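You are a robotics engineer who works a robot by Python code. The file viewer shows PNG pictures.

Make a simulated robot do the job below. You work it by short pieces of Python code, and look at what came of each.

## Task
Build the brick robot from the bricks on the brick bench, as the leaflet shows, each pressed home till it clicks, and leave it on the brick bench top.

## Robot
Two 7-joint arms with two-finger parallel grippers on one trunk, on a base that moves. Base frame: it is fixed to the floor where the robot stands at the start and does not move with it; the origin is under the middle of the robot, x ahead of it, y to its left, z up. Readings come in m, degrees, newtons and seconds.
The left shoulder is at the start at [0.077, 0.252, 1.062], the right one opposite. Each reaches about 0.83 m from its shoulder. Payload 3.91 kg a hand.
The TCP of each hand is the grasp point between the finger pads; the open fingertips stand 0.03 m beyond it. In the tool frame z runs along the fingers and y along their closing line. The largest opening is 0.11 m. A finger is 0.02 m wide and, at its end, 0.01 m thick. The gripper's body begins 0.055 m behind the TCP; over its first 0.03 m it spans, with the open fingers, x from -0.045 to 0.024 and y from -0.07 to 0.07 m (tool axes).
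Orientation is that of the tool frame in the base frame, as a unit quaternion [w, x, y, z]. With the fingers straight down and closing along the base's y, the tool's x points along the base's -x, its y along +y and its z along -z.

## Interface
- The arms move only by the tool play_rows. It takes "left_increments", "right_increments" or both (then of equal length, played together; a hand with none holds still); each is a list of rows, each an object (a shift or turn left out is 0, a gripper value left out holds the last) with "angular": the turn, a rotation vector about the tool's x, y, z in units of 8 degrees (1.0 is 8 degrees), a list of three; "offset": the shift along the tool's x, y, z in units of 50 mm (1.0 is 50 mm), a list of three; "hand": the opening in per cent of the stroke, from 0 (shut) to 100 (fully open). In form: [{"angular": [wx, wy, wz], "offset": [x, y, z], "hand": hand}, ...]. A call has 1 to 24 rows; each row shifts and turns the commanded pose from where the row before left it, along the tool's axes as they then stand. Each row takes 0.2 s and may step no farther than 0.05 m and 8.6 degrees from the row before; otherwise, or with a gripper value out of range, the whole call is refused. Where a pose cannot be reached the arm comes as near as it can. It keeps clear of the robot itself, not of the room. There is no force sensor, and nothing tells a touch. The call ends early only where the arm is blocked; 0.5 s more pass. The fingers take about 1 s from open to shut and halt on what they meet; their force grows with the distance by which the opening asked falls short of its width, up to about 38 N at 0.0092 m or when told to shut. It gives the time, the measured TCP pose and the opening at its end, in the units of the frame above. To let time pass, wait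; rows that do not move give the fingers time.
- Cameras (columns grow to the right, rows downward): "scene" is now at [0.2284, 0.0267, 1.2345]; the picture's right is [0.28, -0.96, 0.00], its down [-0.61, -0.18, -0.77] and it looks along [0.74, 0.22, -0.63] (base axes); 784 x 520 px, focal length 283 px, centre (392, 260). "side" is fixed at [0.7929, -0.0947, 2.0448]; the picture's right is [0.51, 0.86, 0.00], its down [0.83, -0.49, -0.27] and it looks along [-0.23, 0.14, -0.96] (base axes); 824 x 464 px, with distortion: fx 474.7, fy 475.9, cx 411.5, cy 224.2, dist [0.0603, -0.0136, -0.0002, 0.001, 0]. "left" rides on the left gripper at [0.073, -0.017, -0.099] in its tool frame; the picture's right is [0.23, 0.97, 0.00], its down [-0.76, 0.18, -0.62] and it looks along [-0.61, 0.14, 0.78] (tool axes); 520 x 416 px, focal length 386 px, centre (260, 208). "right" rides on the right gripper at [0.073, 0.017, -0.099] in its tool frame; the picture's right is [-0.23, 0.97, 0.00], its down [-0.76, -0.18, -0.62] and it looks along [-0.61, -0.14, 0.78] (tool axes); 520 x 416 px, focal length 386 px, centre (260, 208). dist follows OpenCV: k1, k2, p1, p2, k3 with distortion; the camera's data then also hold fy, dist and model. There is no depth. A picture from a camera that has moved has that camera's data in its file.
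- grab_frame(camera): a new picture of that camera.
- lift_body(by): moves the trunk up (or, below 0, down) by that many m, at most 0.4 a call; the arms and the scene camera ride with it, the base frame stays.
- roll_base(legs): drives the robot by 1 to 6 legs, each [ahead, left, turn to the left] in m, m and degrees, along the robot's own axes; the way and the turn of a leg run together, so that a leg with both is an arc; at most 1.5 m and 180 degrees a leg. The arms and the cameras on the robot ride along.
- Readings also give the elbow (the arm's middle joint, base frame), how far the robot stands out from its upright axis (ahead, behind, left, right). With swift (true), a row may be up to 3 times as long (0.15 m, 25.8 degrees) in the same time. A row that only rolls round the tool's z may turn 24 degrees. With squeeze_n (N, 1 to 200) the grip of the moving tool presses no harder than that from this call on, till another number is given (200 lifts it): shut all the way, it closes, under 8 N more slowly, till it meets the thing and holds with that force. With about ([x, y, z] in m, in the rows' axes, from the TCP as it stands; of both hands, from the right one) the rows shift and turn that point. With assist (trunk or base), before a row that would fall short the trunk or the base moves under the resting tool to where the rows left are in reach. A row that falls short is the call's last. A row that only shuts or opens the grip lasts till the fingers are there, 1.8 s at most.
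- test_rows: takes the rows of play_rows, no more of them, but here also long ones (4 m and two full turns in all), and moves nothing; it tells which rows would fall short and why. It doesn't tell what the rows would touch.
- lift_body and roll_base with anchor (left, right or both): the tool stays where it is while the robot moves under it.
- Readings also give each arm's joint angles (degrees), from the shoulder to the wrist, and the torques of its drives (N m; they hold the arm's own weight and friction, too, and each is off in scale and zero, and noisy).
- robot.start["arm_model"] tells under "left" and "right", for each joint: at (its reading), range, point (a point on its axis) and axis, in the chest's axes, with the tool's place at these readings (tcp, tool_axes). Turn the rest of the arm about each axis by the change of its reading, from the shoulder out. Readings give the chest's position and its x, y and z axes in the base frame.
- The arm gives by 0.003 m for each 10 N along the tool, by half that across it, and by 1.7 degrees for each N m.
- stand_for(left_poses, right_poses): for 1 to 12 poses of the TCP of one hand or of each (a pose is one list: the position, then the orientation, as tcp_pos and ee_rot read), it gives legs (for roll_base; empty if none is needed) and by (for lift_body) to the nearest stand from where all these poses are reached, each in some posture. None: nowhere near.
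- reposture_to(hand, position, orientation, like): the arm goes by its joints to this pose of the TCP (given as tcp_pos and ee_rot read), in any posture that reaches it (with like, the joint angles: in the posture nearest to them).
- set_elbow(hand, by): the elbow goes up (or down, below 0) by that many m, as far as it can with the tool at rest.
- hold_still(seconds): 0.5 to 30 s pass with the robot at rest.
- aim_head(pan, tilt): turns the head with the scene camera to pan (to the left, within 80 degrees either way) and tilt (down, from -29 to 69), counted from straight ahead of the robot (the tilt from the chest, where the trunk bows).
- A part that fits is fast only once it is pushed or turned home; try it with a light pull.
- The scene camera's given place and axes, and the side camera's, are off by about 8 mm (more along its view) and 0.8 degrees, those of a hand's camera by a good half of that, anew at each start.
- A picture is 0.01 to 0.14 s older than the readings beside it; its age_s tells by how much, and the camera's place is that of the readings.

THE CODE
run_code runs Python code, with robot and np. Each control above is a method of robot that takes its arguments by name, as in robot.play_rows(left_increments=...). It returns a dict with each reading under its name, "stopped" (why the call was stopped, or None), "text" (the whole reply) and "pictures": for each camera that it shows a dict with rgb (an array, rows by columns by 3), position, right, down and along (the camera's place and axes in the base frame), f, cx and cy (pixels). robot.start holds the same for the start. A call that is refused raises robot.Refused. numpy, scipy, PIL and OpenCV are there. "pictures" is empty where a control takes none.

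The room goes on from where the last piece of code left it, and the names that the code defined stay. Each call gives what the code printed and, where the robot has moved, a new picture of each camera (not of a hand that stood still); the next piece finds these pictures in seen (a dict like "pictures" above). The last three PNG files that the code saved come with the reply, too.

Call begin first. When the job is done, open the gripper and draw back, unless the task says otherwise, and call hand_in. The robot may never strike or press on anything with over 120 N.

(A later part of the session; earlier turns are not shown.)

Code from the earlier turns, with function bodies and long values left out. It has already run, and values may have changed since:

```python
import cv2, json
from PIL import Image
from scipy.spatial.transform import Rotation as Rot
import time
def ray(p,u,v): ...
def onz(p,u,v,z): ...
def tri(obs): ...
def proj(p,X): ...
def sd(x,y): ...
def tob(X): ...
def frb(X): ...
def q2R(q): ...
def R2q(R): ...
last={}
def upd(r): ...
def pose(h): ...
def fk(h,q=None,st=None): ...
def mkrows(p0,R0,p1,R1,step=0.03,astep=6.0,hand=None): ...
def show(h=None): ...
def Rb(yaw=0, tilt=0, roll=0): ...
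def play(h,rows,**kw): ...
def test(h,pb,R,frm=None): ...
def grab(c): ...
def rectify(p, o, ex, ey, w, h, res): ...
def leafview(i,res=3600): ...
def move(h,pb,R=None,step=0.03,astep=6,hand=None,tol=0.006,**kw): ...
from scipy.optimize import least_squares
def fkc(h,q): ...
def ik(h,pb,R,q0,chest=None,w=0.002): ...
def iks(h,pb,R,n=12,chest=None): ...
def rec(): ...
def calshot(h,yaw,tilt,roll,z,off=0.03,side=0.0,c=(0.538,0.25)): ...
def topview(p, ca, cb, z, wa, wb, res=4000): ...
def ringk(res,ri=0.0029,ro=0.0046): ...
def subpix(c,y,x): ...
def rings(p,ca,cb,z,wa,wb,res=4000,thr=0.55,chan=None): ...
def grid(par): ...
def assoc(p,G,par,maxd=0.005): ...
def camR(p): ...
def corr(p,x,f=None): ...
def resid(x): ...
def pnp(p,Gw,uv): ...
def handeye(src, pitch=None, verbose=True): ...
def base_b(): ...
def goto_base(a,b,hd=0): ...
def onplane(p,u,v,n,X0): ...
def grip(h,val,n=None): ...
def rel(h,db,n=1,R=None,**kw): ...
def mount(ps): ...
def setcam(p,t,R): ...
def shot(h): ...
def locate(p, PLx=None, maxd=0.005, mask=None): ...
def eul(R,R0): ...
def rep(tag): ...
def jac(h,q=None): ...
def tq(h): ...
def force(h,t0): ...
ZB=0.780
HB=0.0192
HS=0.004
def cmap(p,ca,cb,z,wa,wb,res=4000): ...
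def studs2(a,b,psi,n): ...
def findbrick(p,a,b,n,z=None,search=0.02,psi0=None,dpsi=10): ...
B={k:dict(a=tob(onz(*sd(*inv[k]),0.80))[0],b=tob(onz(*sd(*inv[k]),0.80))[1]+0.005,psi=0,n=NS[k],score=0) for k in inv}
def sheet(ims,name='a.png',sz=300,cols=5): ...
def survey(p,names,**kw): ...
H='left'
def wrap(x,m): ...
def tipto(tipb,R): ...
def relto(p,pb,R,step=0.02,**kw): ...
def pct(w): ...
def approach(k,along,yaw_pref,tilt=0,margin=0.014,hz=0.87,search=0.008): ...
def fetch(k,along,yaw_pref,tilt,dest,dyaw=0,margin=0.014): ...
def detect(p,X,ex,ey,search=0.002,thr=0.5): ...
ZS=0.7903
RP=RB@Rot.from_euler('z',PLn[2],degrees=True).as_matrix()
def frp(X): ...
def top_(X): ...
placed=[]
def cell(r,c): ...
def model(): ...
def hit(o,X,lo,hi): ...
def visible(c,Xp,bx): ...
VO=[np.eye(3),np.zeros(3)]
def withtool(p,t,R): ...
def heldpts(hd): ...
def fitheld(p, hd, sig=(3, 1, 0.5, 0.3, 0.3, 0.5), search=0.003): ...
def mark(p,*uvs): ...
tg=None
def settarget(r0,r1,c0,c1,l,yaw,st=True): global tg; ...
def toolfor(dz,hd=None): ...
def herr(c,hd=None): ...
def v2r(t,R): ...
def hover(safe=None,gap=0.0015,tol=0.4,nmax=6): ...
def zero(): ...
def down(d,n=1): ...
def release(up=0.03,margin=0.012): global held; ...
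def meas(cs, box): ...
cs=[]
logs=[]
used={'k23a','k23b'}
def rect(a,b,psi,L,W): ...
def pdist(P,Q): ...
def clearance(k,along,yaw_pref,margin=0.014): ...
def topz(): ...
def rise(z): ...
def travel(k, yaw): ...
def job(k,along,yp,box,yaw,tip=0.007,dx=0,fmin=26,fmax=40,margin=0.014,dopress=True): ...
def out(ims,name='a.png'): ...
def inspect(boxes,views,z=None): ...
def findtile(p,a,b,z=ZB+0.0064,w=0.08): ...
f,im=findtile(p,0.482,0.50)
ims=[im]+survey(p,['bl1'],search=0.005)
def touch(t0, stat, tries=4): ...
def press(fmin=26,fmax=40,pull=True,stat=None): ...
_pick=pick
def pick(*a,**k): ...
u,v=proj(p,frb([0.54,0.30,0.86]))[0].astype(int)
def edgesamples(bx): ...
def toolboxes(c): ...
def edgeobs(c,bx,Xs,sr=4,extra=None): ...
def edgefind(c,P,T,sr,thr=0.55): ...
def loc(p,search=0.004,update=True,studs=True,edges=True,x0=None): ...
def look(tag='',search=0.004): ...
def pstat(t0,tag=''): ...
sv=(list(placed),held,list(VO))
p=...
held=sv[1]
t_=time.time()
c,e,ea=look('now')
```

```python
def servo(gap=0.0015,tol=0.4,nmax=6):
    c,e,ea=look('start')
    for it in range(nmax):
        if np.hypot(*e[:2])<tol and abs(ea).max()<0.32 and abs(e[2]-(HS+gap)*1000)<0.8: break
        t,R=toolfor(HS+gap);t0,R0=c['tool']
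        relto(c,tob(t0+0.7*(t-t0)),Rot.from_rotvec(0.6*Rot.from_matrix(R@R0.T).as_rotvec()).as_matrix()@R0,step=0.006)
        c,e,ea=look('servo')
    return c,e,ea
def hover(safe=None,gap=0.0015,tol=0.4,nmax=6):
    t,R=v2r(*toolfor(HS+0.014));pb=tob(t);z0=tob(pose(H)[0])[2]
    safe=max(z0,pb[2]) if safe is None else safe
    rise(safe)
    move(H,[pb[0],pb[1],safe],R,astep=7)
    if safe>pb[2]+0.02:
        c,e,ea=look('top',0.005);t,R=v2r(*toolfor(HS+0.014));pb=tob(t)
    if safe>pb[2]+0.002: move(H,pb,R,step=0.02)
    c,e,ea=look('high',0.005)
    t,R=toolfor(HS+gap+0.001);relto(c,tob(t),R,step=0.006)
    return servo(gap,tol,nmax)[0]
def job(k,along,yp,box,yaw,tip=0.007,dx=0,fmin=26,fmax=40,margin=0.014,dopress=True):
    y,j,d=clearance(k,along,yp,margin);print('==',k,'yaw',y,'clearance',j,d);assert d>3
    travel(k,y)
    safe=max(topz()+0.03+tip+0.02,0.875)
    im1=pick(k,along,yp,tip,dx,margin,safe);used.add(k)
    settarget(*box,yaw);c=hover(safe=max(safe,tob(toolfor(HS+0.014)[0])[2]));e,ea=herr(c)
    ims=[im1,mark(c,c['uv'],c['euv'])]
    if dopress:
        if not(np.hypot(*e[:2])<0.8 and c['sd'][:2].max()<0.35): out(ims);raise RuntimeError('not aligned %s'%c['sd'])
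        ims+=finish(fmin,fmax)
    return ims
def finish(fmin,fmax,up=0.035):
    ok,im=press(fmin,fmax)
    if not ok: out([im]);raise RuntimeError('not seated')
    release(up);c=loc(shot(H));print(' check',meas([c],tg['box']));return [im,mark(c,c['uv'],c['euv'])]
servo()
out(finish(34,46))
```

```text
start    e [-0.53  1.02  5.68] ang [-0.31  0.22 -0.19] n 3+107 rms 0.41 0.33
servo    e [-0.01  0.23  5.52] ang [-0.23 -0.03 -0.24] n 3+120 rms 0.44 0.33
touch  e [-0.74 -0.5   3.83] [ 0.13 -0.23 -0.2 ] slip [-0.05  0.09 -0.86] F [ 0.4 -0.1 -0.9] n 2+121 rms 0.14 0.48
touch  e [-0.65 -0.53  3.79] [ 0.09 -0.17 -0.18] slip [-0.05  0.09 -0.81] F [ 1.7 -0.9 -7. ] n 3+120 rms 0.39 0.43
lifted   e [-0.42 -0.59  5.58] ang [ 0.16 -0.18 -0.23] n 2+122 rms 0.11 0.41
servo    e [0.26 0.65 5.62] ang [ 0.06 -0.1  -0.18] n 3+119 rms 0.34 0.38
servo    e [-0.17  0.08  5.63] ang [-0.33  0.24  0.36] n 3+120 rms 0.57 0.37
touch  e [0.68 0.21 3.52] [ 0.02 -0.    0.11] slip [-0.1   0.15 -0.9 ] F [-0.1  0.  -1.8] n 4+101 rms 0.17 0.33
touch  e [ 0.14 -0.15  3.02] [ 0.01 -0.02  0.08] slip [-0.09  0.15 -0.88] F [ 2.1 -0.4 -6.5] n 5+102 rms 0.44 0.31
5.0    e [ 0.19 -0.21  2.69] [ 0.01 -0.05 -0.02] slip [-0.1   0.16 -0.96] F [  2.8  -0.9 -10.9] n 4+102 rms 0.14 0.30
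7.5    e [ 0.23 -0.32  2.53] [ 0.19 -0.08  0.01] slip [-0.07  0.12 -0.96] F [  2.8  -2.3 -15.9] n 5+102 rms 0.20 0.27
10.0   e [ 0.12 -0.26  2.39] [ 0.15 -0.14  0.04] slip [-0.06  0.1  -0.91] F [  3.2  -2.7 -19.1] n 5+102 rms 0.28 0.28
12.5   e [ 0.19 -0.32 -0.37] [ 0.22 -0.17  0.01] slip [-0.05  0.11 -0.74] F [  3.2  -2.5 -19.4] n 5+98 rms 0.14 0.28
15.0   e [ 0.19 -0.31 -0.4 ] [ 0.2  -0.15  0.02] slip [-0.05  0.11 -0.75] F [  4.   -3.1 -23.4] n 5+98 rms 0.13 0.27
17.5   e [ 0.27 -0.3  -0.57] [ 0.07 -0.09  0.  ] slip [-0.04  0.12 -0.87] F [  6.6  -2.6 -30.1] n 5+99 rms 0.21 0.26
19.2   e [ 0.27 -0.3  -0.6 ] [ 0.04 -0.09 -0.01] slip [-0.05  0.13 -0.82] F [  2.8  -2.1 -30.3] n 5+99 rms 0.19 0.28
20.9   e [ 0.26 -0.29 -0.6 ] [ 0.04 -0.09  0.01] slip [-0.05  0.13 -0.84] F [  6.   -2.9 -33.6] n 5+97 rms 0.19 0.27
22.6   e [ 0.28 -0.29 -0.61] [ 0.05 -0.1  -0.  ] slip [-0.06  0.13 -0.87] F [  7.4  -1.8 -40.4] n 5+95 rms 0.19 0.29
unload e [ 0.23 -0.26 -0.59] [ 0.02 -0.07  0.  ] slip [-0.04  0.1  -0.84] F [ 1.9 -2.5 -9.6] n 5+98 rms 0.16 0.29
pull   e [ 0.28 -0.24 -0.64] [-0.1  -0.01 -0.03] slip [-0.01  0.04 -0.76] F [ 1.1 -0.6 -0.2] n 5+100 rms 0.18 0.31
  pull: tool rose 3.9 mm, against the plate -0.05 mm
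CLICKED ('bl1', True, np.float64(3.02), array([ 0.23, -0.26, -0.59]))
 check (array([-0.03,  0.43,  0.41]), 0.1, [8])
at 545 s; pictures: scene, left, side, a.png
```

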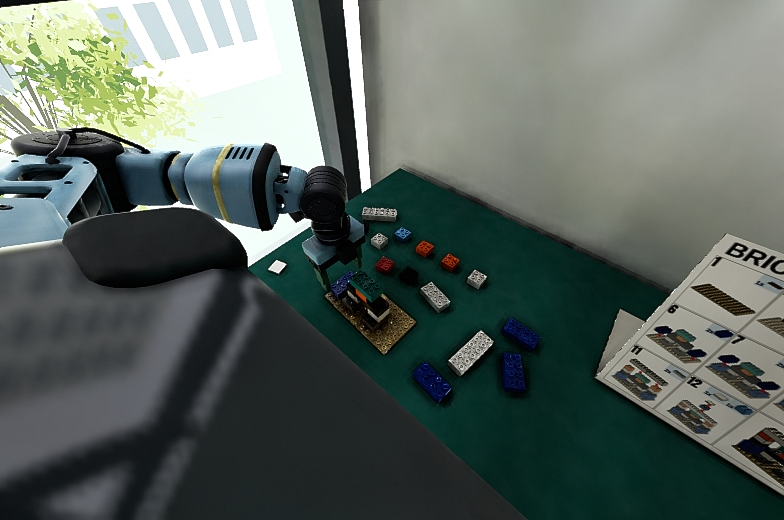

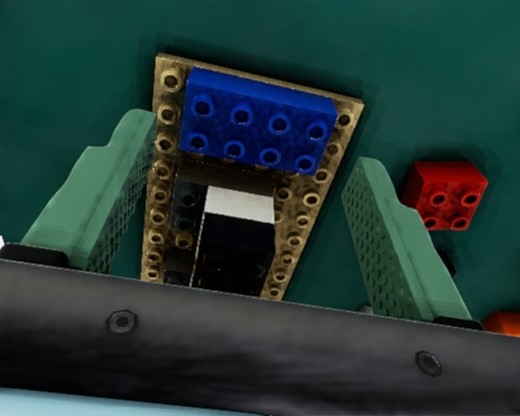

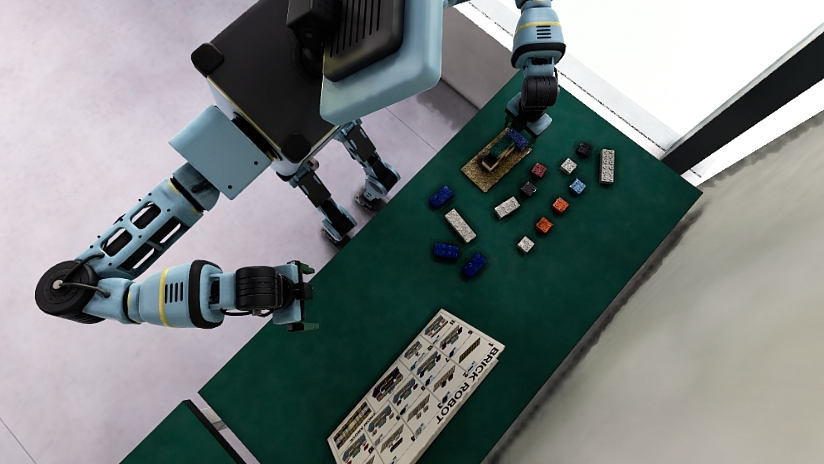

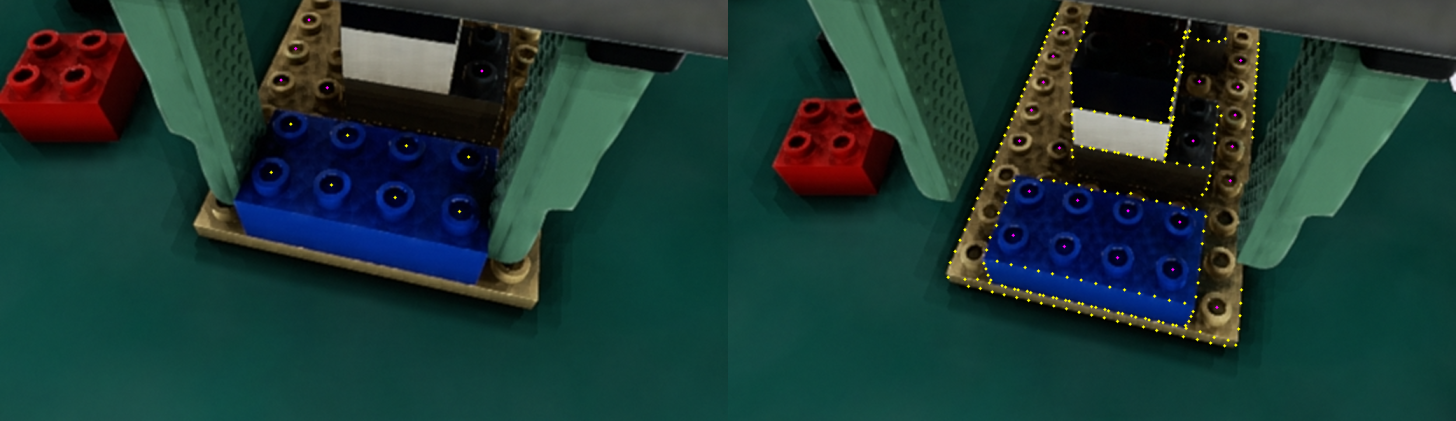

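```python
upd(robot.aim_head(pan=20,tilt=45))
out(job('bl3','long',0,(1,4,10,11,1),90,tip=0.008,dx=-0.0015,fmin=32,fmax=46));show('left')
```

```text
== bl3 yaw -7 clearance g26b 38.3
bl3 seen d(mm) 0.6 -0.2 dpsi 0.2 score 0.74 0.66
 grasp err [-0.3  0.3  0.1] opening 0.0621
 held [-1.5   0.1  14.77] [ 0.  -0.2  0. ] None None
 held [-1.91  0.27 14.93] [ 0.03 -0.24 -0.2 ] 8 0.3769059684430289
 held [-2.01  0.3  15.05] [ 0.02 -0.22 -0.07] 8 0.344835459596837
top      e [ -0.6    0.63 119.56] ang [-0.28 -0.56 -0.14] n 29+157 rms 0.23 0.45
high     e [ 2.36 -2.01 19.42] ang [ 0.23  0.37 -0.21] n 6+127 rms 0.17 0.39
start    e [-1.05 -0.64  6.52] ang [0.21 0.21 0.16] n 3+133 rms 0.17 0.38
servo    e [-0.24  0.18  5.9 ] ang [-0.27  0.08  0.15] n 3+136 rms 0.29 0.34
touch  e [-0.17 -0.2   3.81] [-0.37 -0.03  0.21] slip [-0.48  0.21 -0.18] F [-0.2  0.2 -0.3] n 4+119 rms 0.20 0.36
touch  e [-0.09 -0.24  3.56] [-0.36  0.04  0.13] slip [-0.48  0.21 -0.17] F [ 1.3 -1.  -5.6] n 4+119 rms 0.16 0.34
4.7    e [-0.16 -0.31  3.31] [-0.4  -0.06 -0.01] slip [-0.47  0.2  -0.14] F [  1.2   0.2 -10.2] n 4+112 rms 0.11 0.34
7.2    e [-0.15 -0.25  3.02] [-0.42 -0.08  0.03] slip [-0.47  0.2  -0.18] F [  2.2  -0.6 -15.3] n 4+112 rms 0.12 0.28
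9.7    e [-0.03 -0.3   0.63] [-0.45  0.02  0.02] slip [-0.51  0.23 -0.19] F [  3.    0.3 -14.9] n 4+114 rms 0.12 0.32
12.2   e [-0.05 -0.29  0.2 ] [-0.39  0.11  0.03] slip [-0.53  0.26 -0.21] F [  5.   -1.  -21.7] n 4+113 rms 0.15 0.37
14.7   e [-0.07 -0.34  0.06] [-0.26  0.18  0.01] slip [-0.52  0.22 -0.2 ] F [  3.   -1.8 -26.7] n 4+114 rms 0.17 0.32
16.4   e [-0.05 -0.37  0.01] [-0.19  0.17  0.03] slip [-0.49  0.19 -0.28] F [  6.3  -2.  -31.7] n 4+114 rms 0.17 0.37
18.1   e [-0.07 -0.36 -0.01] [-0.2   0.17  0.02] slip [-0.49  0.17 -0.3 ] F [  6.5  -2.2 -33.6] n 4+114 rms 0.17 0.36
unload e [-0.04 -0.38  0.04] [-0.23  0.18  0.03] slip [-0.48  0.17 -0.22] F [ 0.4 -0.1 -3.2] n 4+114 rms 0.15 0.37
pull   e [-0.11 -0.35  0.11] [-0.32  0.11  0.  ] slip [-0.51  0.21 -0.22] F [ 0.1 -0.2  1.6] n 4+114 rms 0.18 0.35
  pull: tool rose 2.5 mm, against the plate 0.07 mm
CLICKED ('bl3', True, np.float64(3.56), array([-0.04, -0.38,  0.04]))
 check (array([ 0.05, -0.24,  0.41]), 0.16, [7])
left tcp(b) [0.5342 0.1754 0.8581] z [ 0.002 -0.006 -1.   ] x [-0.073 -0.997  0.006] open 0.0754 q [80.5, 51.4, -76.3, 126.2, 66.6, -91.3, 157.4] elb [0.41  0.461 1.052]
chest [ 0.197  -0.0355  1.1792] t 570.9 stopped None
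at 571 s; pictures: scene, left, side, a.png
```

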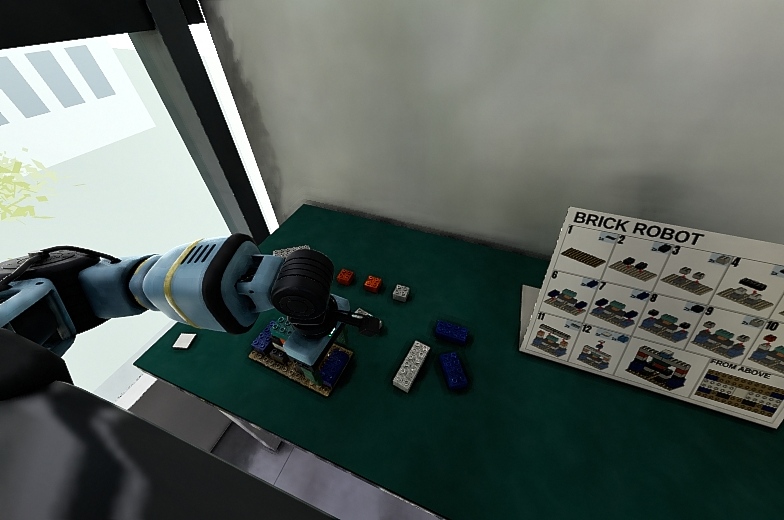

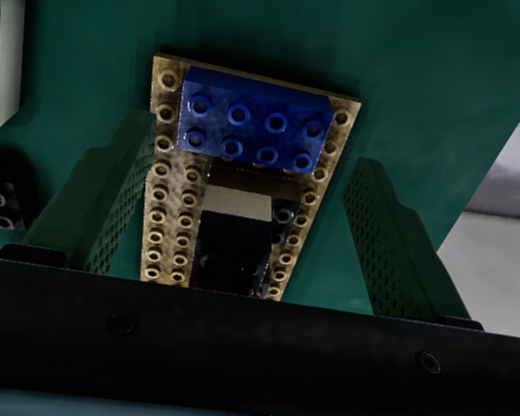

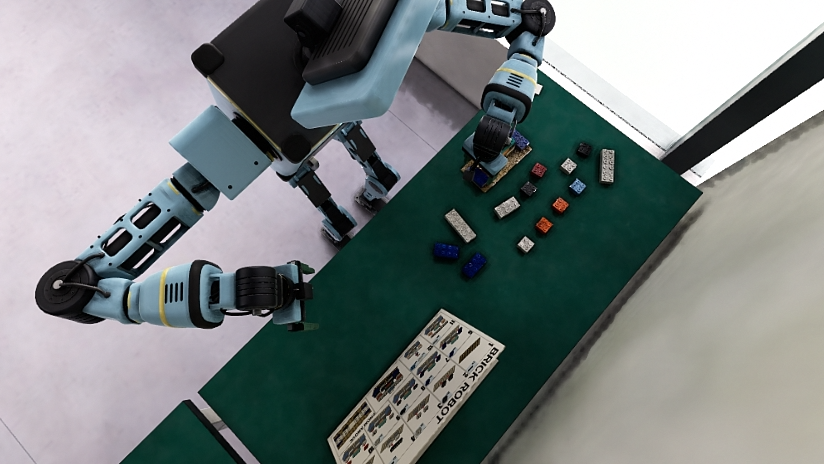

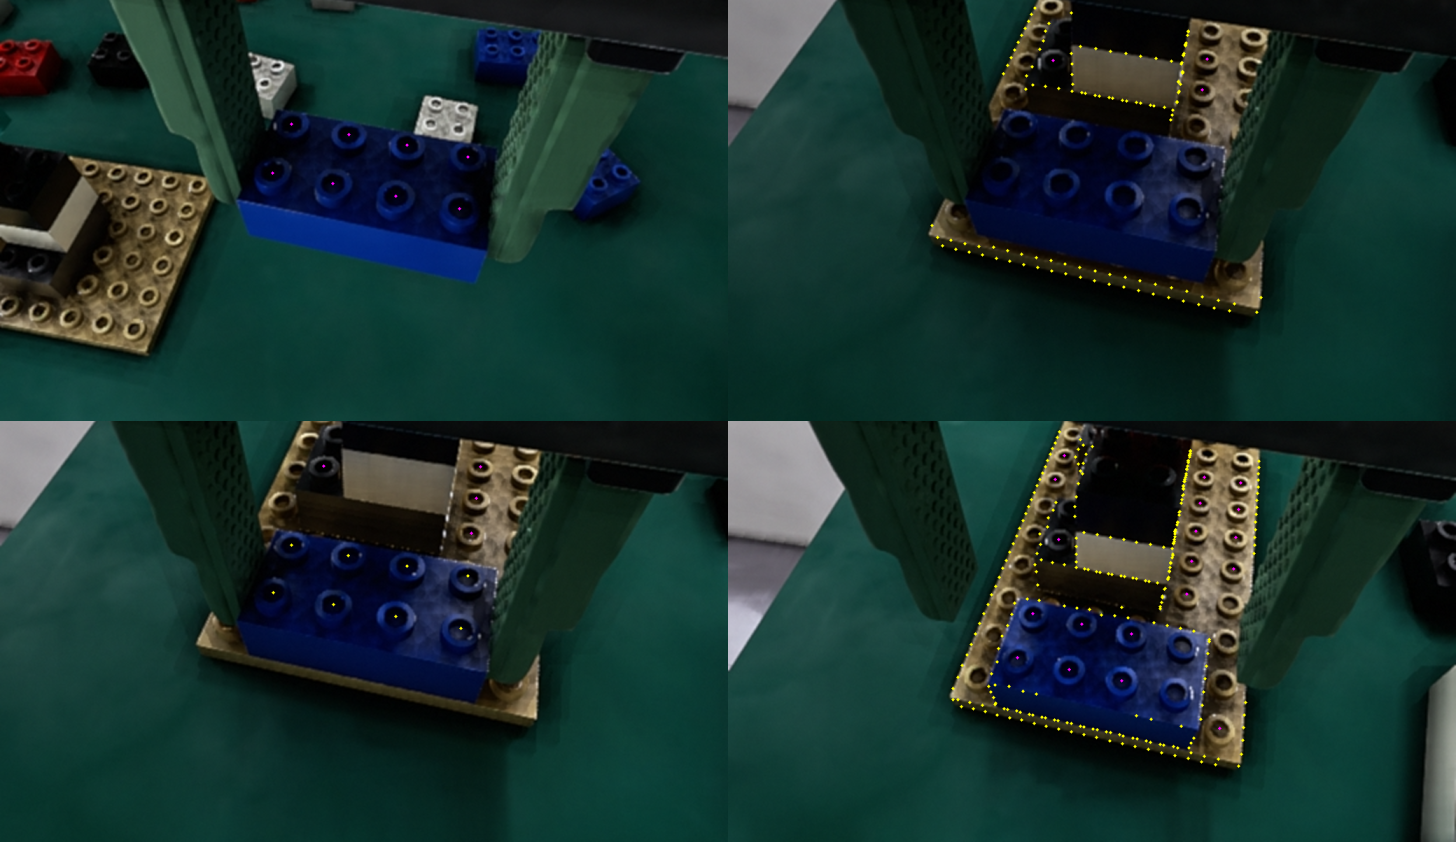

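```python
out(job('bl2','long',0,(1,4,0,1,2),-90,tip=0.006,fmin=32,fmax=46));show('left')
out(job('bl4','long',-50,(1,4,10,11,2),90,tip=0.006,fmin=32,fmax=46),'b.png');show('left')
```

```text
== bl2 yaw -1 clearance bl4 35.3
bl2 seen d(mm) -0.2 -1.0 dpsi 0.3 score 0.75 0.69
 grasp err [-1.9 -0.1 -0.2] opening 0.0623
 held [ 0.    0.1  12.89] [ 0.   -0.15  0.  ] None None
 held [-1.68  0.34 12.85] [ 0.01 -0.21  0.11] 8 0.37152702358128076
 held [-1.67  0.34 12.8 ] [ 0.01 -0.2   0.16] 8 0.3069157836174526
top      e [ 0.69  0.59 99.62] ang [ 0.21  0.34 -0.09] n 26+203 rms 0.23 0.30
high     e [ 1.67  0.44 18.34] ang [-0.01 -0.71 -0.2 ] n 5+159 rms 0.67 0.41
start    e [0.37 0.2  6.19] ang [-0.19 -0.32 -0.1 ] n 2+156 rms 0.20 0.34
servo    e [ 0.22 -0.28  5.22] ang [0.08 0.37 0.15] n 3+154 rms 0.45 0.44
servo    e [ 0.2  -0.1   5.82] ang [-0.21  0.45  0.18] n 2+154 rms 0.42 0.41
servo    e [ 0.29 -0.11  5.73] ang [-0.05  0.15  0.22] n 2+157 rms 0.05 0.38
touch  e [0.47 0.29 3.31] [-0.17  0.35  0.22] slip [-0.15  0.03 -0.41] F [ 0.2 -0.  -1.4] n 4+142 rms 0.38 0.42
touch  e [0.46 0.24 2.84] [-0.1   0.22  0.1 ] slip [-0.16  0.02 -0.43] F [ 1.8 -0.9 -5.9] n 4+145 rms 0.45 0.47
4.8    e [0.5  0.28 2.55] [-0.18  0.22  0.08] slip [-0.15  0.01 -0.46] F [ 1.1  1.3 -9.5] n 5+145 rms 0.56 0.46
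7.3    e [0.42 0.29 2.47] [-0.12  0.17  0.12] slip [-0.14  0.02 -0.44] F [  3.3  -1.1 -15.3] n 4+144 rms 0.56 0.48
9.8    e [0.49 0.2  2.23] [-0.03  0.24  0.16] slip [-0.15  0.03 -0.45] F [  4.4  -1.8 -19.5] n 4+141 rms 0.42 0.41
12.3   e [ 0.48  0.17 -0.66] [-0.01  0.14  0.15] slip [-0.12 -0.04 -0.43] F [  4.4  -1.7 -18.5] n 4+139 rms 0.37 0.39
14.8   e [ 0.42  0.2  -0.66] [-0.05  0.06  0.15] slip [-0.15 -0.03 -0.45] F [  3.9  -0.4 -21.6] n 4+139 rms 0.31 0.42
17.3   e [ 0.47  0.25 -0.69] [-0.18  0.11  0.13] slip [-0.13 -0.04 -0.49] F [  6.   -1.4 -30. ] n 4+138 rms 0.37 0.42
19.0   e [ 0.53  0.24 -0.69] [-0.15  0.16  0.12] slip [-0.13 -0.03 -0.47] F [  7.4  -3.4 -34.5] n 4+137 rms 0.37 0.39
unload e [ 0.38  0.27 -0.61] [-0.15  0.08  0.13] slip [-0.18  0.03 -0.47] F [ 2.4  0.3 -2.2] n 4+136 rms 0.35 0.45
pull   e [ 0.33  0.27 -0.61] [-0.17  0.07  0.13] slip [-0.15 -0.   -0.43] F [0.  0.3 0.9] n 5+138 rms 0.29 0.47
  pull: tool rose 1.3 mm, against the plate 0.00 mm
CLICKED ('bl2', True, np.float64(2.84), array([ 0.38,  0.27, -0.61]))
 check (array([0.05, 0.36, 0.44]), 0.18, [8])
left tcp(b) [0.5466 0.3366 0.8755] z [ 0.003  0.007 -1.   ] x [0.061 0.998 0.007] open 0.0764 q [89.3, 75.2, -82.8, 120.9, 76.1, -79.7, -47.3] elb [0.315 0.531 1.128]
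chest [ 0.1979 -0.0347  1.1789] t 598.3 stopped None
== bl4 yaw -58 clearance g26b 21.9
bl4 seen d(mm) -0.1 0.3 dpsi -0.1 score 0.77 0.73
 grasp err [-0.  -0.1 -0.3] opening 0.0623
 held [ 0.    0.1  12.17] [-0.   -0.22  0.  ] None None
 held [-0.15  0.18 12.68] [ 0.02 -0.24  0.06] 8 0.27219716308795533
 held [-0.1   0.19 12.63] [ 0.   -0.26  0.1 ] 8 0.35778599177444015
top      e [ 0.1   0.56 99.5 ] ang [-0.32 -0.36 -0.08] n 25+244 rms 0.47 0.42
high     e [ 2.09  0.15 17.84] ang [ 0.07 -0.1  -0.43] n 8+179 rms 0.45 0.43
start    e [ 0.21 -0.01  7.62] ang [ 0.57 -0.03  0.06] n 7+181 rms 0.54 0.33
servo    e [ 0.75 -0.73  5.  ] ang [ 0.24  0.17 -0.23] n 6+167 rms 0.91 0.39
servo    e [-0.36 -0.24  6.17] ang [-0.07  0.24  0.47] n 6+176 rms 0.64 0.32
servo    e [-0.73 -0.12  4.8 ] ang [ 0.1  -0.23  0.12] n 4+174 rms 0.29 0.24
servo    e [0.27 0.38 5.49] ang [0.02 0.19 0.02] n 6+177 rms 0.57 0.34
servo    e [-0.52 -0.11  5.88] ang [-0.11  0.13 -0.01] n 5+175 rms 0.52 0.32
servo    e [-1.01 -0.25  5.65] ang [ 0.01 -0.23  0.16] n 6+176 rms 0.16 0.27
Traceback (most recent call last):
  File "code54", line 3, in <module>
    out(job('bl4','long',-50,(1,4,10,11,2),90,tip=0.006,fmin=32,fmax=46),'b.png');show('left')
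        ~~~^^^^^^^^^^^^^^^^^^^^^^^^^^^^^^^^^^^^^^^^^^^^^^^^^^^^^^^^^^^^^
  File "code52", line 29, in job
    if not(np.hypot(*e[:2])<0.8 and c['sd'][:2].max()<0.35): out(ims);raise RuntimeError('not aligned %s'%c['sd'])
                                                                      ^^^^^^^^^^^^^^^^^^^^^^^^^^^^^^^^^^^^^^^^^^^^
RuntimeError: not aligned [0.0734 0.0666 0.1338 0.0577 0.0614 0.0448]
at 619 s; pictures: scene, left, side, a.png
```

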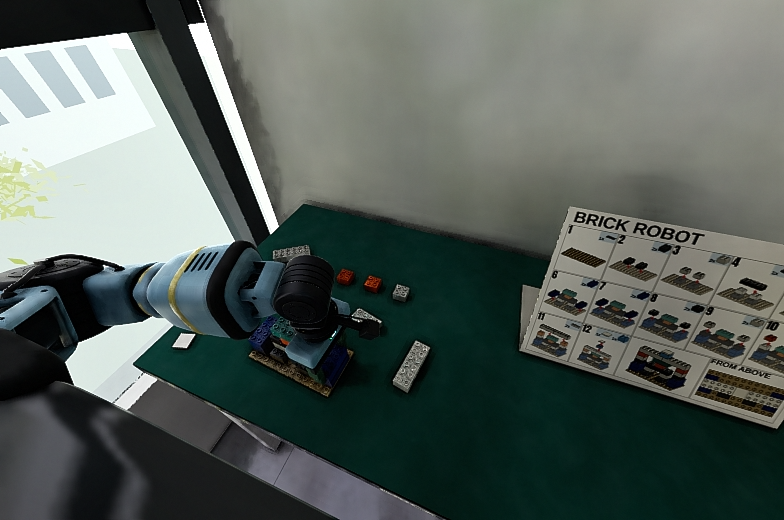

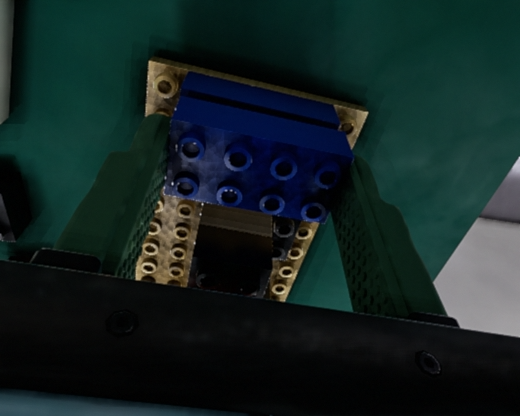

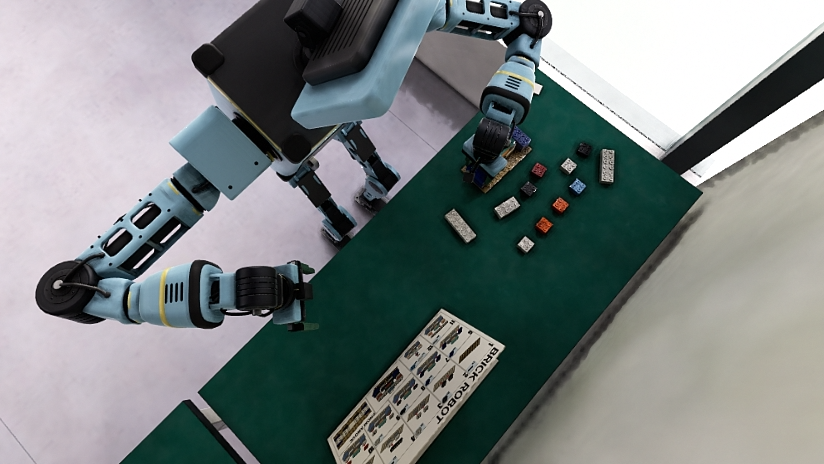

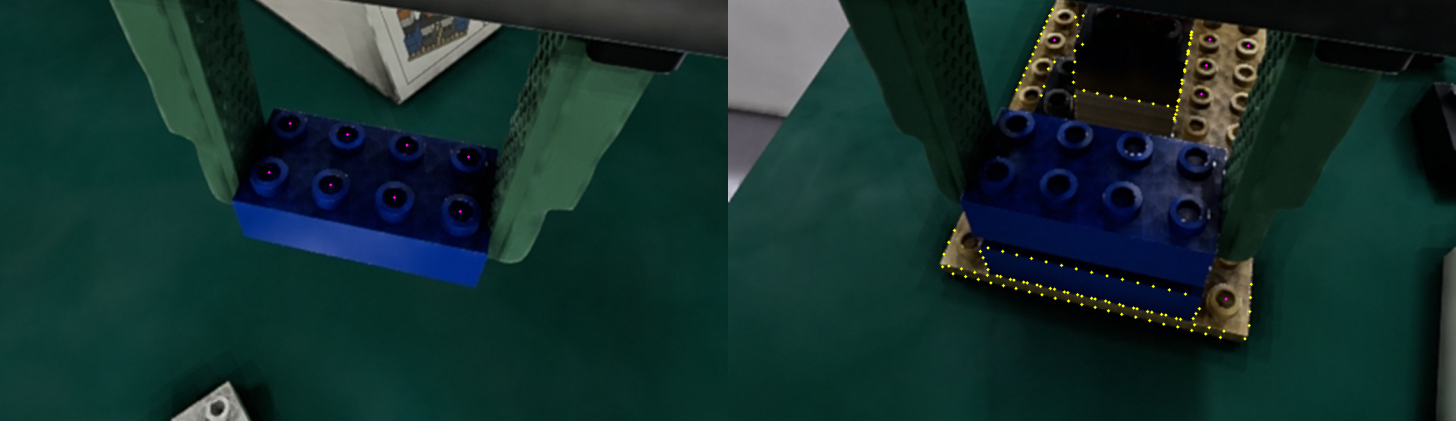

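```python
def servo(gap=0.0015,tol=0.45,nmax=12):
    c,e,ea=look('start')
    for it in range(max(nmax,12)):
        if np.hypot(*e[:2])<tol and abs(ea).max()<0.4 and abs(e[2]-(HS+gap)*1000)<0.9: break
        t,R=toolfor(HS+gap);t0,R0=c['tool'];g=0.75 if it<1 else 0.5
        relto(c,tob(t0+g*(t-t0)),Rot.from_rotvec(0.8*g*Rot.from_matrix(R@R0.T).as_rotvec()).as_matrix()@R0,step=0.006)
        c,e,ea=look('servo')
    return c,e,ea
c,e,ea=servo()
assert np.hypot(*e[:2])<0.7
out(finish(32,46))
```

```text
start    e [-1.02 -0.25  5.66] ang [ 0.01 -0.24  0.15] n 6+177 rms 0.16 0.29
servo    e [0.28 0.48 5.29] ang [ 0.14 -0.23  0.09] n 6+176 rms 0.38 0.28
servo    e [0.7  0.8  5.18] ang [0.05 0.24 0.01] n 6+173 rms 0.61 0.32
servo    e [ 0.22 -0.85  5.58] ang [ 0.07  0.15 -0.16] n 5+174 rms 0.74 0.37
servo    e [ 0.52 -0.31  5.63] ang [-0.03  0.18 -0.09] n 5+177 rms 0.70 0.34
servo    e [-1.03  0.16  5.31] ang [-0.35 -0.26  0.15] n 4+178 rms 0.25 0.30
servo    e [-0.38  0.06  5.38] ang [-0.3  -0.2   0.07] n 4+176 rms 0.38 0.24
touch  e [-0.02 -0.62  4.01] [-0.18 -0.25 -0.03] slip [-0.67  0.44 -0.38] F [ 0.7  0.6 -1. ] n 6+162 rms 0.36 0.31
touch  e [-0.04 -0.5   3.77] [-0.37 -0.31 -0.04] slip [-0.67  0.45 -0.31] F [ 0.6  1.7 -5.5] n 6+162 rms 0.32 0.30
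lifted   e [-0.01 -0.63  3.75] ang [-0.13 -0.28 -0.07] n 5+162 rms 0.23 0.28
servo    e [ 1.16 -0.26  6.28] ang [ 0.19  0.03 -0.01] n 8+176 rms 0.35 0.40
servo    e [ 0.   -0.55  5.52] ang [ 0.18 -0.05 -0.12] n 6+177 rms 0.42 0.28
servo    e [ 0.08 -0.6   5.42] ang [ 0.18 -0.08 -0.14] n 5+173 rms 0.51 0.26
servo    e [-0.26  0.59  5.44] ang [-0.34  0.14 -0.22] n 4+178 rms 0.51 0.28
touch  e [-0.17  0.64  4.49] [-0.45  0.05 -0.1 ] slip [-0.66  0.43 -0.25] F [ 0.7 -1.1 -6. ] n 5+176 rms 0.38 0.28
lifted   e [-0.23  0.58  5.58] ang [-0.41  0.21 -0.22] n 4+176 rms 0.52 0.28
servo    e [ 0.37 -0.75  5.84] ang [0.11 0.   0.23] n 6+177 rms 0.57 0.40
servo    e [ 0.52 -0.34  5.84] ang [-0.05  0.02  0.12] n 5+178 rms 0.73 0.36
servo    e [-0.92  0.24  5.73] ang [-0.11  0.01  0.27] n 6+176 rms 0.34 0.27
servo    e [-1.06  0.36  4.7 ] ang [-0.14  0.01 -0.21] n 4+176 rms 0.24 0.26
touch  e [-0.78  0.4   4.37] [-0.07 -0.05 -0.19] slip [-0.63  0.37 -0.37] F [ 0.  -1.  -3.9] n 4+174 rms 0.27 0.28
touch  e [-0.79  0.38  4.36] [-0.08 -0.09 -0.16] slip [-0.66  0.42 -0.38] F [ 1.8 -1.8 -9.6] n 4+174 rms 0.24 0.23
lifted   e [-0.61  0.27  5.21] ang [-0.1   0.02 -0.23] n 4+178 rms 0.26 0.26
servo    e [0.33 0.67 6.26] ang [-0.11  0.11 -0.2 ] n 7+178 rms 0.30 0.31
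servo    e [ 0.79 -0.27  5.35] ang [ 0.03  0.05 -0.02] n 5+178 rms 0.78 0.37
servo    e [-0.68 -0.87  4.51] ang [-0.01 -0.05  0.25] n 6+160 rms 0.34 0.28
servo    e [-0.15  0.39  5.52] ang [-0.09  0.05  0.17] n 6+178 rms 0.42 0.32
touch  e [-0.01  0.48  4.49] [-0.05  0.02  0.15] slip [-0.62  0.39 -0.26] F [ 0.3 -0.4 -3. ] n 4+175 rms 0.55 0.31
touch  e [-0.04  0.48  4.47] [-0.11 -0.04  0.14] slip [-0.64  0.42 -0.29] F [ 1.5 -0.6 -7. ] n 4+176 rms 0.55 0.30
5.2    e [-0.06  0.48  4.48] [-0.17 -0.08  0.14] slip [-0.64  0.42 -0.27] F [  1.6  -1.  -11.1] n 4+176 rms 0.51 0.28
7.7    e [-0.09  0.47  4.45] [-0.2  -0.09  0.09] slip [-0.65  0.42 -0.27] F [  2.9  -2.8 -18.4] n 4+177 rms 0.60 0.28
10.2   e [-0.06  0.49  4.56] [-0.27 -0.09  0.1 ] slip [-0.64  0.41 -0.26] F [  4.   -3.9 -23.2] n 4+178 rms 0.53 0.27
12.7   e [-0.1   0.45  4.54] [-0.22 -0.13  0.08] slip [-0.64  0.42 -0.25] F [  3.   -6.7 -29.8] n 4+177 rms 0.56 0.28
14.4   e [-0.09  0.47  4.48] [-0.22 -0.12  0.08] slip [-0.65  0.39 -0.31] F [  3.6  -5.1 -33.6] n 4+174 rms 0.54 0.31
16.1   e [-0.08  0.49  4.45] [-0.22 -0.11  0.09] slip [-0.62  0.36 -0.31] F [  4.4  -5.8 -37. ] n 4+177 rms 0.53 0.31
17.8   e [-0.11  0.46  4.5 ] [-0.23 -0.16  0.08] slip [-0.58  0.3  -0.39] F [  4.7  -6.6 -40.7] n 4+177 rms 0.52 0.27
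19.5   e [-0.1   0.49  4.27] [-0.16 -0.26  0.15] slip [-0.56  0.14 -0.13] F [  6.2  -6.2 -43.8] n 4+172 rms 0.47 0.25
21.2   e [-0.08  0.42  3.65] [-0.04 -0.21  0.14] slip [-0.79 -0.19 -0.37] F [  7.4  -6.7 -47.9] n 5+174 rms 0.40 0.25
unload e [-0.07  0.45  3.49] [-0.02 -0.13  0.09] slip [-0.74 -0.46 -0.36] F [ 0.6 -0.9 -4.7] n 6+173 rms 0.41 0.29
NOT SEATED ('bl4', False, np.float64(4.47), array([-0.07,  0.45,  3.49]))
Traceback (most recent call last):
  File "code55", line 12, in <module>
    out(finish(32,46))
        ~~~~~~^^^^^^^
  File "code52", line 34, in finish
    if not ok: out([im]);raise RuntimeError('not seated')
                         ^^^^^^^^^^^^^^^^^^^^^^^^^^^^^^^^
RuntimeError: not seated
at 638 s; pictures: scene, side, a.png
```

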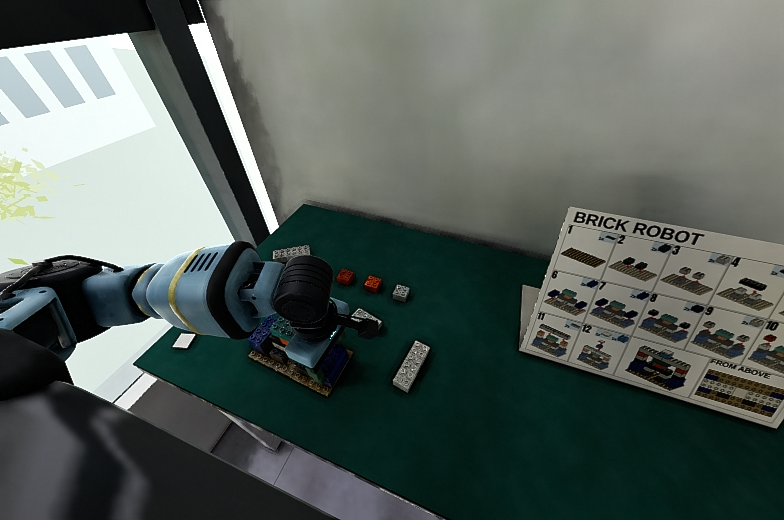

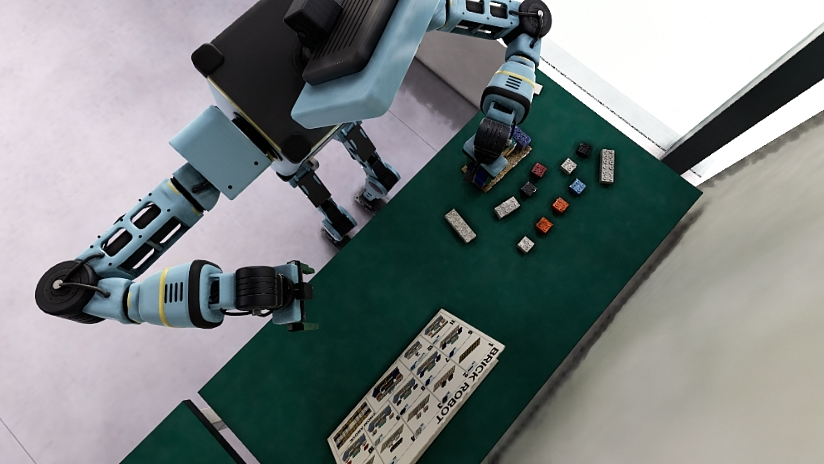

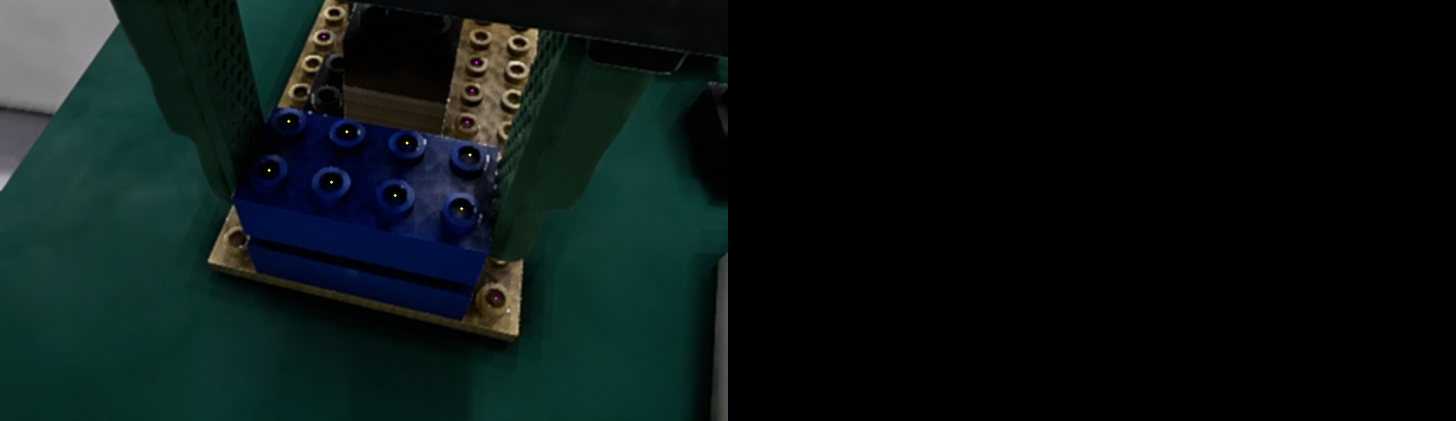

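```python
held['t']=held['t']+[-0.00062,0,-0.00055]
def touch(t0,stat,tries=14):
    global held
    # lower to a light contact, then make sure that the brick has entered; if not, slide it on the stud tops
    c,hh,e,e2,F=stat(t0,'pre')
    for i in range(5):
        if F[2]<-3.5 or e[2]<2.9: break
        down((max(e[2]-4.0,0)+1.2)/1000);c,hh,e,e2,F=stat(t0,'touch')
    if e[2]<2.9: return c,hh,e,e2,F
    z1=e[2];down(0.003);c,hh,e,e2,F=stat(t0,'probe')
    if z1-e[2]>0.22 or e[2]<3.0: return c,hh,e,e2,F
    ztop=e[2];dz=ztop-4.03;held['t']=held['t']+np.array([-0.66*dz,0,dz])/1000;print('  on the stud tops; grip corrected by dz',round(dz,2))
    down(-max(0,abs(F[2])-5)/2.7/1000);c,hh,e,e2,F=stat(t0,'light');ztop=min(e[2],4.1)
    xs=(tg['R'][:,0]@RP)[:2];ys=(tg['R'][:,1]@RP)[:2]
    offs=[0*xs,0*xs,0*xs,-.6*xs,-.6*xs,.6*xs,.6*xs,.6*ys,.6*ys,-.6*ys,-.6*ys,-1.1*xs,1.1*xs,1.1*xs]
    for o in offs[:tries]:
        d=np.clip(o-e[:2],-0.9,0.9);dzc=np.clip((F[2]+5)/2.7,-1,1)
        play(H,[{'offset':(tg['R'].T@RP@np.array([d[0],d[1],-dzc])/50).tolist()}]);c,hh,e,e2,F=stat(t0,'slide')
        if e[2]<ztop-0.3: return c,hh,e,e2,F
    raise RuntimeError('did not enter')
def press(fmin=26,fmax=40,pull=True,stat=None):
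    stat=stat or pstat
    t0=T0[0] if T0 else zero();T0.clear()
    c,hh,e,e2,F=touch(t0,stat);z0=e[2];zs=[z0];clicked=False;tot=abs(F[2])/2.6
    for i in range(14):
        d=2.5 if abs(F[2])<fmin-8 else 1.7
        down(d/1000);tot+=d;c,hh,e,e2,F=stat(t0,'%.1f'%tot);zs.append(e[2])
        if z0-e[2]>3.0 or e[2]<0.9: clicked=True
        if clicked and F[2]<-fmin and abs(zs[-1]-zs[-2])<0.2: break
        if F[2]<-fmax or tot>fmax/2.4+5: break
    im=mark(c,c['uv'],hh['uv'])
    down(-min(tot,abs(F[2])/2.65)/1000,2);c,hh,e,e2,F=stat(t0,'unload')
    if clicked and pull:
        zr=tob(c['real'][0])[2];up=2.5+max(0,-F[2])/2.6
        down(-up/1000,2);c2,hh,e3,e4,F=stat(t0,'pull');rise_=(tob(c2['real'][0])[2]-zr)*1000
        print('  pull: tool rose %.1f mm, against the plate %.2f mm'%(rise_,e3[2]-e[2]))
        down((max(rise_,0)+0.7)/1000,2)
    logs.append((held['k'],clicked,round(z0,2),e.round(2)));print('CLICKED' if clicked else 'NOT SEATED',logs[-1])
    return clicked,im
T0=[]
down(-0.004);c,e,ea=servo()
assert np.hypot(*e[:2])<0.8
out(finish(31,38))
```

```text
start    e [-0.82  0.81  7.02] ang [-0.07 -0.18  0.22] n 6+176 rms 0.24 0.27
servo    e [0.79 0.71 5.65] ang [ 0.02 -0.16 -0.34] n 5+176 rms 0.44 0.36
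servo    e [-0.85  0.27  5.26] ang [-0.03 -0.26 -0.24] n 4+165 rms 0.30 0.25
servo    e [-0.08 -0.56  5.72] ang [ 0.21  0.13 -0.07] n 4+173 rms 0.77 0.36
servo    e [ 0.14 -0.37  4.62] ang [ 0.15  0.23 -0.07] n 4+171 rms 0.55 0.37
pre    e [ 0.01 -0.28  4.55] [ 0.16  0.23 -0.06] slip [-0.02 -0.06 -0.32] F [ 0.3 -0.2  0. ] n 4+171 rms 0.51 0.37
touch  e [ 0.23 -0.28  3.83] [ 0.21  0.21 -0.29] slip [-0.03 -0.05 -0.31] F [-0.8  0.5  1.5] n 7+160 rms 0.60 0.35
touch  e [ 0.21 -0.31  3.6 ] [ 0.25  0.19 -0.25] slip [-0.02 -0.05 -0.31] F [ 1.1 -1.  -2.7] n 6+156 rms 0.59 0.35
touch  e [ 0.18 -0.27  3.46] [ 0.25  0.13 -0.28] slip [-0.02 -0.06 -0.31] F [ 1.9 -1.8 -7. ] n 6+155 rms 0.61 0.34
probe  e [ 0.15 -0.25  3.16] [ 0.24  0.03 -0.24] slip [-0.01 -0.07 -0.31] F [  2.5  -2.4 -12.7] n 6+159 rms 0.46 0.30
7.4    e [ 0.2  -0.2   2.78] [ 0.23  0.02 -0.16] slip [-0.01 -0.07 -0.26] F [  3.1  -3.1 -18.1] n 7+161 rms 0.31 0.32
9.9    e [ 0.27 -0.27  0.93] [ 0.25  0.07 -0.17] slip [-0.03 -0.02 -0.25] F [  3.7  -3.2 -19.7] n 6+156 rms 0.41 0.31
12.4   e [ 0.18 -0.23 -0.06] [ 0.3  -0.08 -0.1 ] slip [ 0.01 -0.07 -0.16] F [  4.3  -3.5 -22.5] n 6+156 rms 0.26 0.30
14.9   e [ 0.2  -0.22 -0.08] [ 0.29 -0.06 -0.09] slip [ 0.01 -0.05 -0.16] F [  5.4  -4.3 -29. ] n 6+156 rms 0.23 0.31
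16.6   e [ 0.18 -0.21 -0.04] [ 0.26 -0.09 -0.1 ] slip [ 0.01 -0.06 -0.15] F [  3.9  -1.5 -31.6] n 6+155 rms 0.24 0.30
unload e [ 0.17 -0.18 -0.12] [ 0.28 -0.05 -0.1 ] slip [ 0.01 -0.06 -0.17] F [ 1.1 -0.5 -4. ] n 7+155 rms 0.30 0.29
pull   e [ 0.18 -0.22 -0.09] [ 0.32 -0.06 -0.11] slip [ 0.02 -0.09 -0.16] F [-0.9  0.9  2.9] n 6+156 rms 0.29 0.29
  pull: tool rose 2.4 mm, against the plate 0.02 mm
CLICKED ('bl4', True, np.float64(3.16), array([ 0.17, -0.18, -0.12]))
 check (array([ 0.03, -0.13,  0.33]), 0.24, [7])
at 649 s; pictures: scene, left, side, a.png
```

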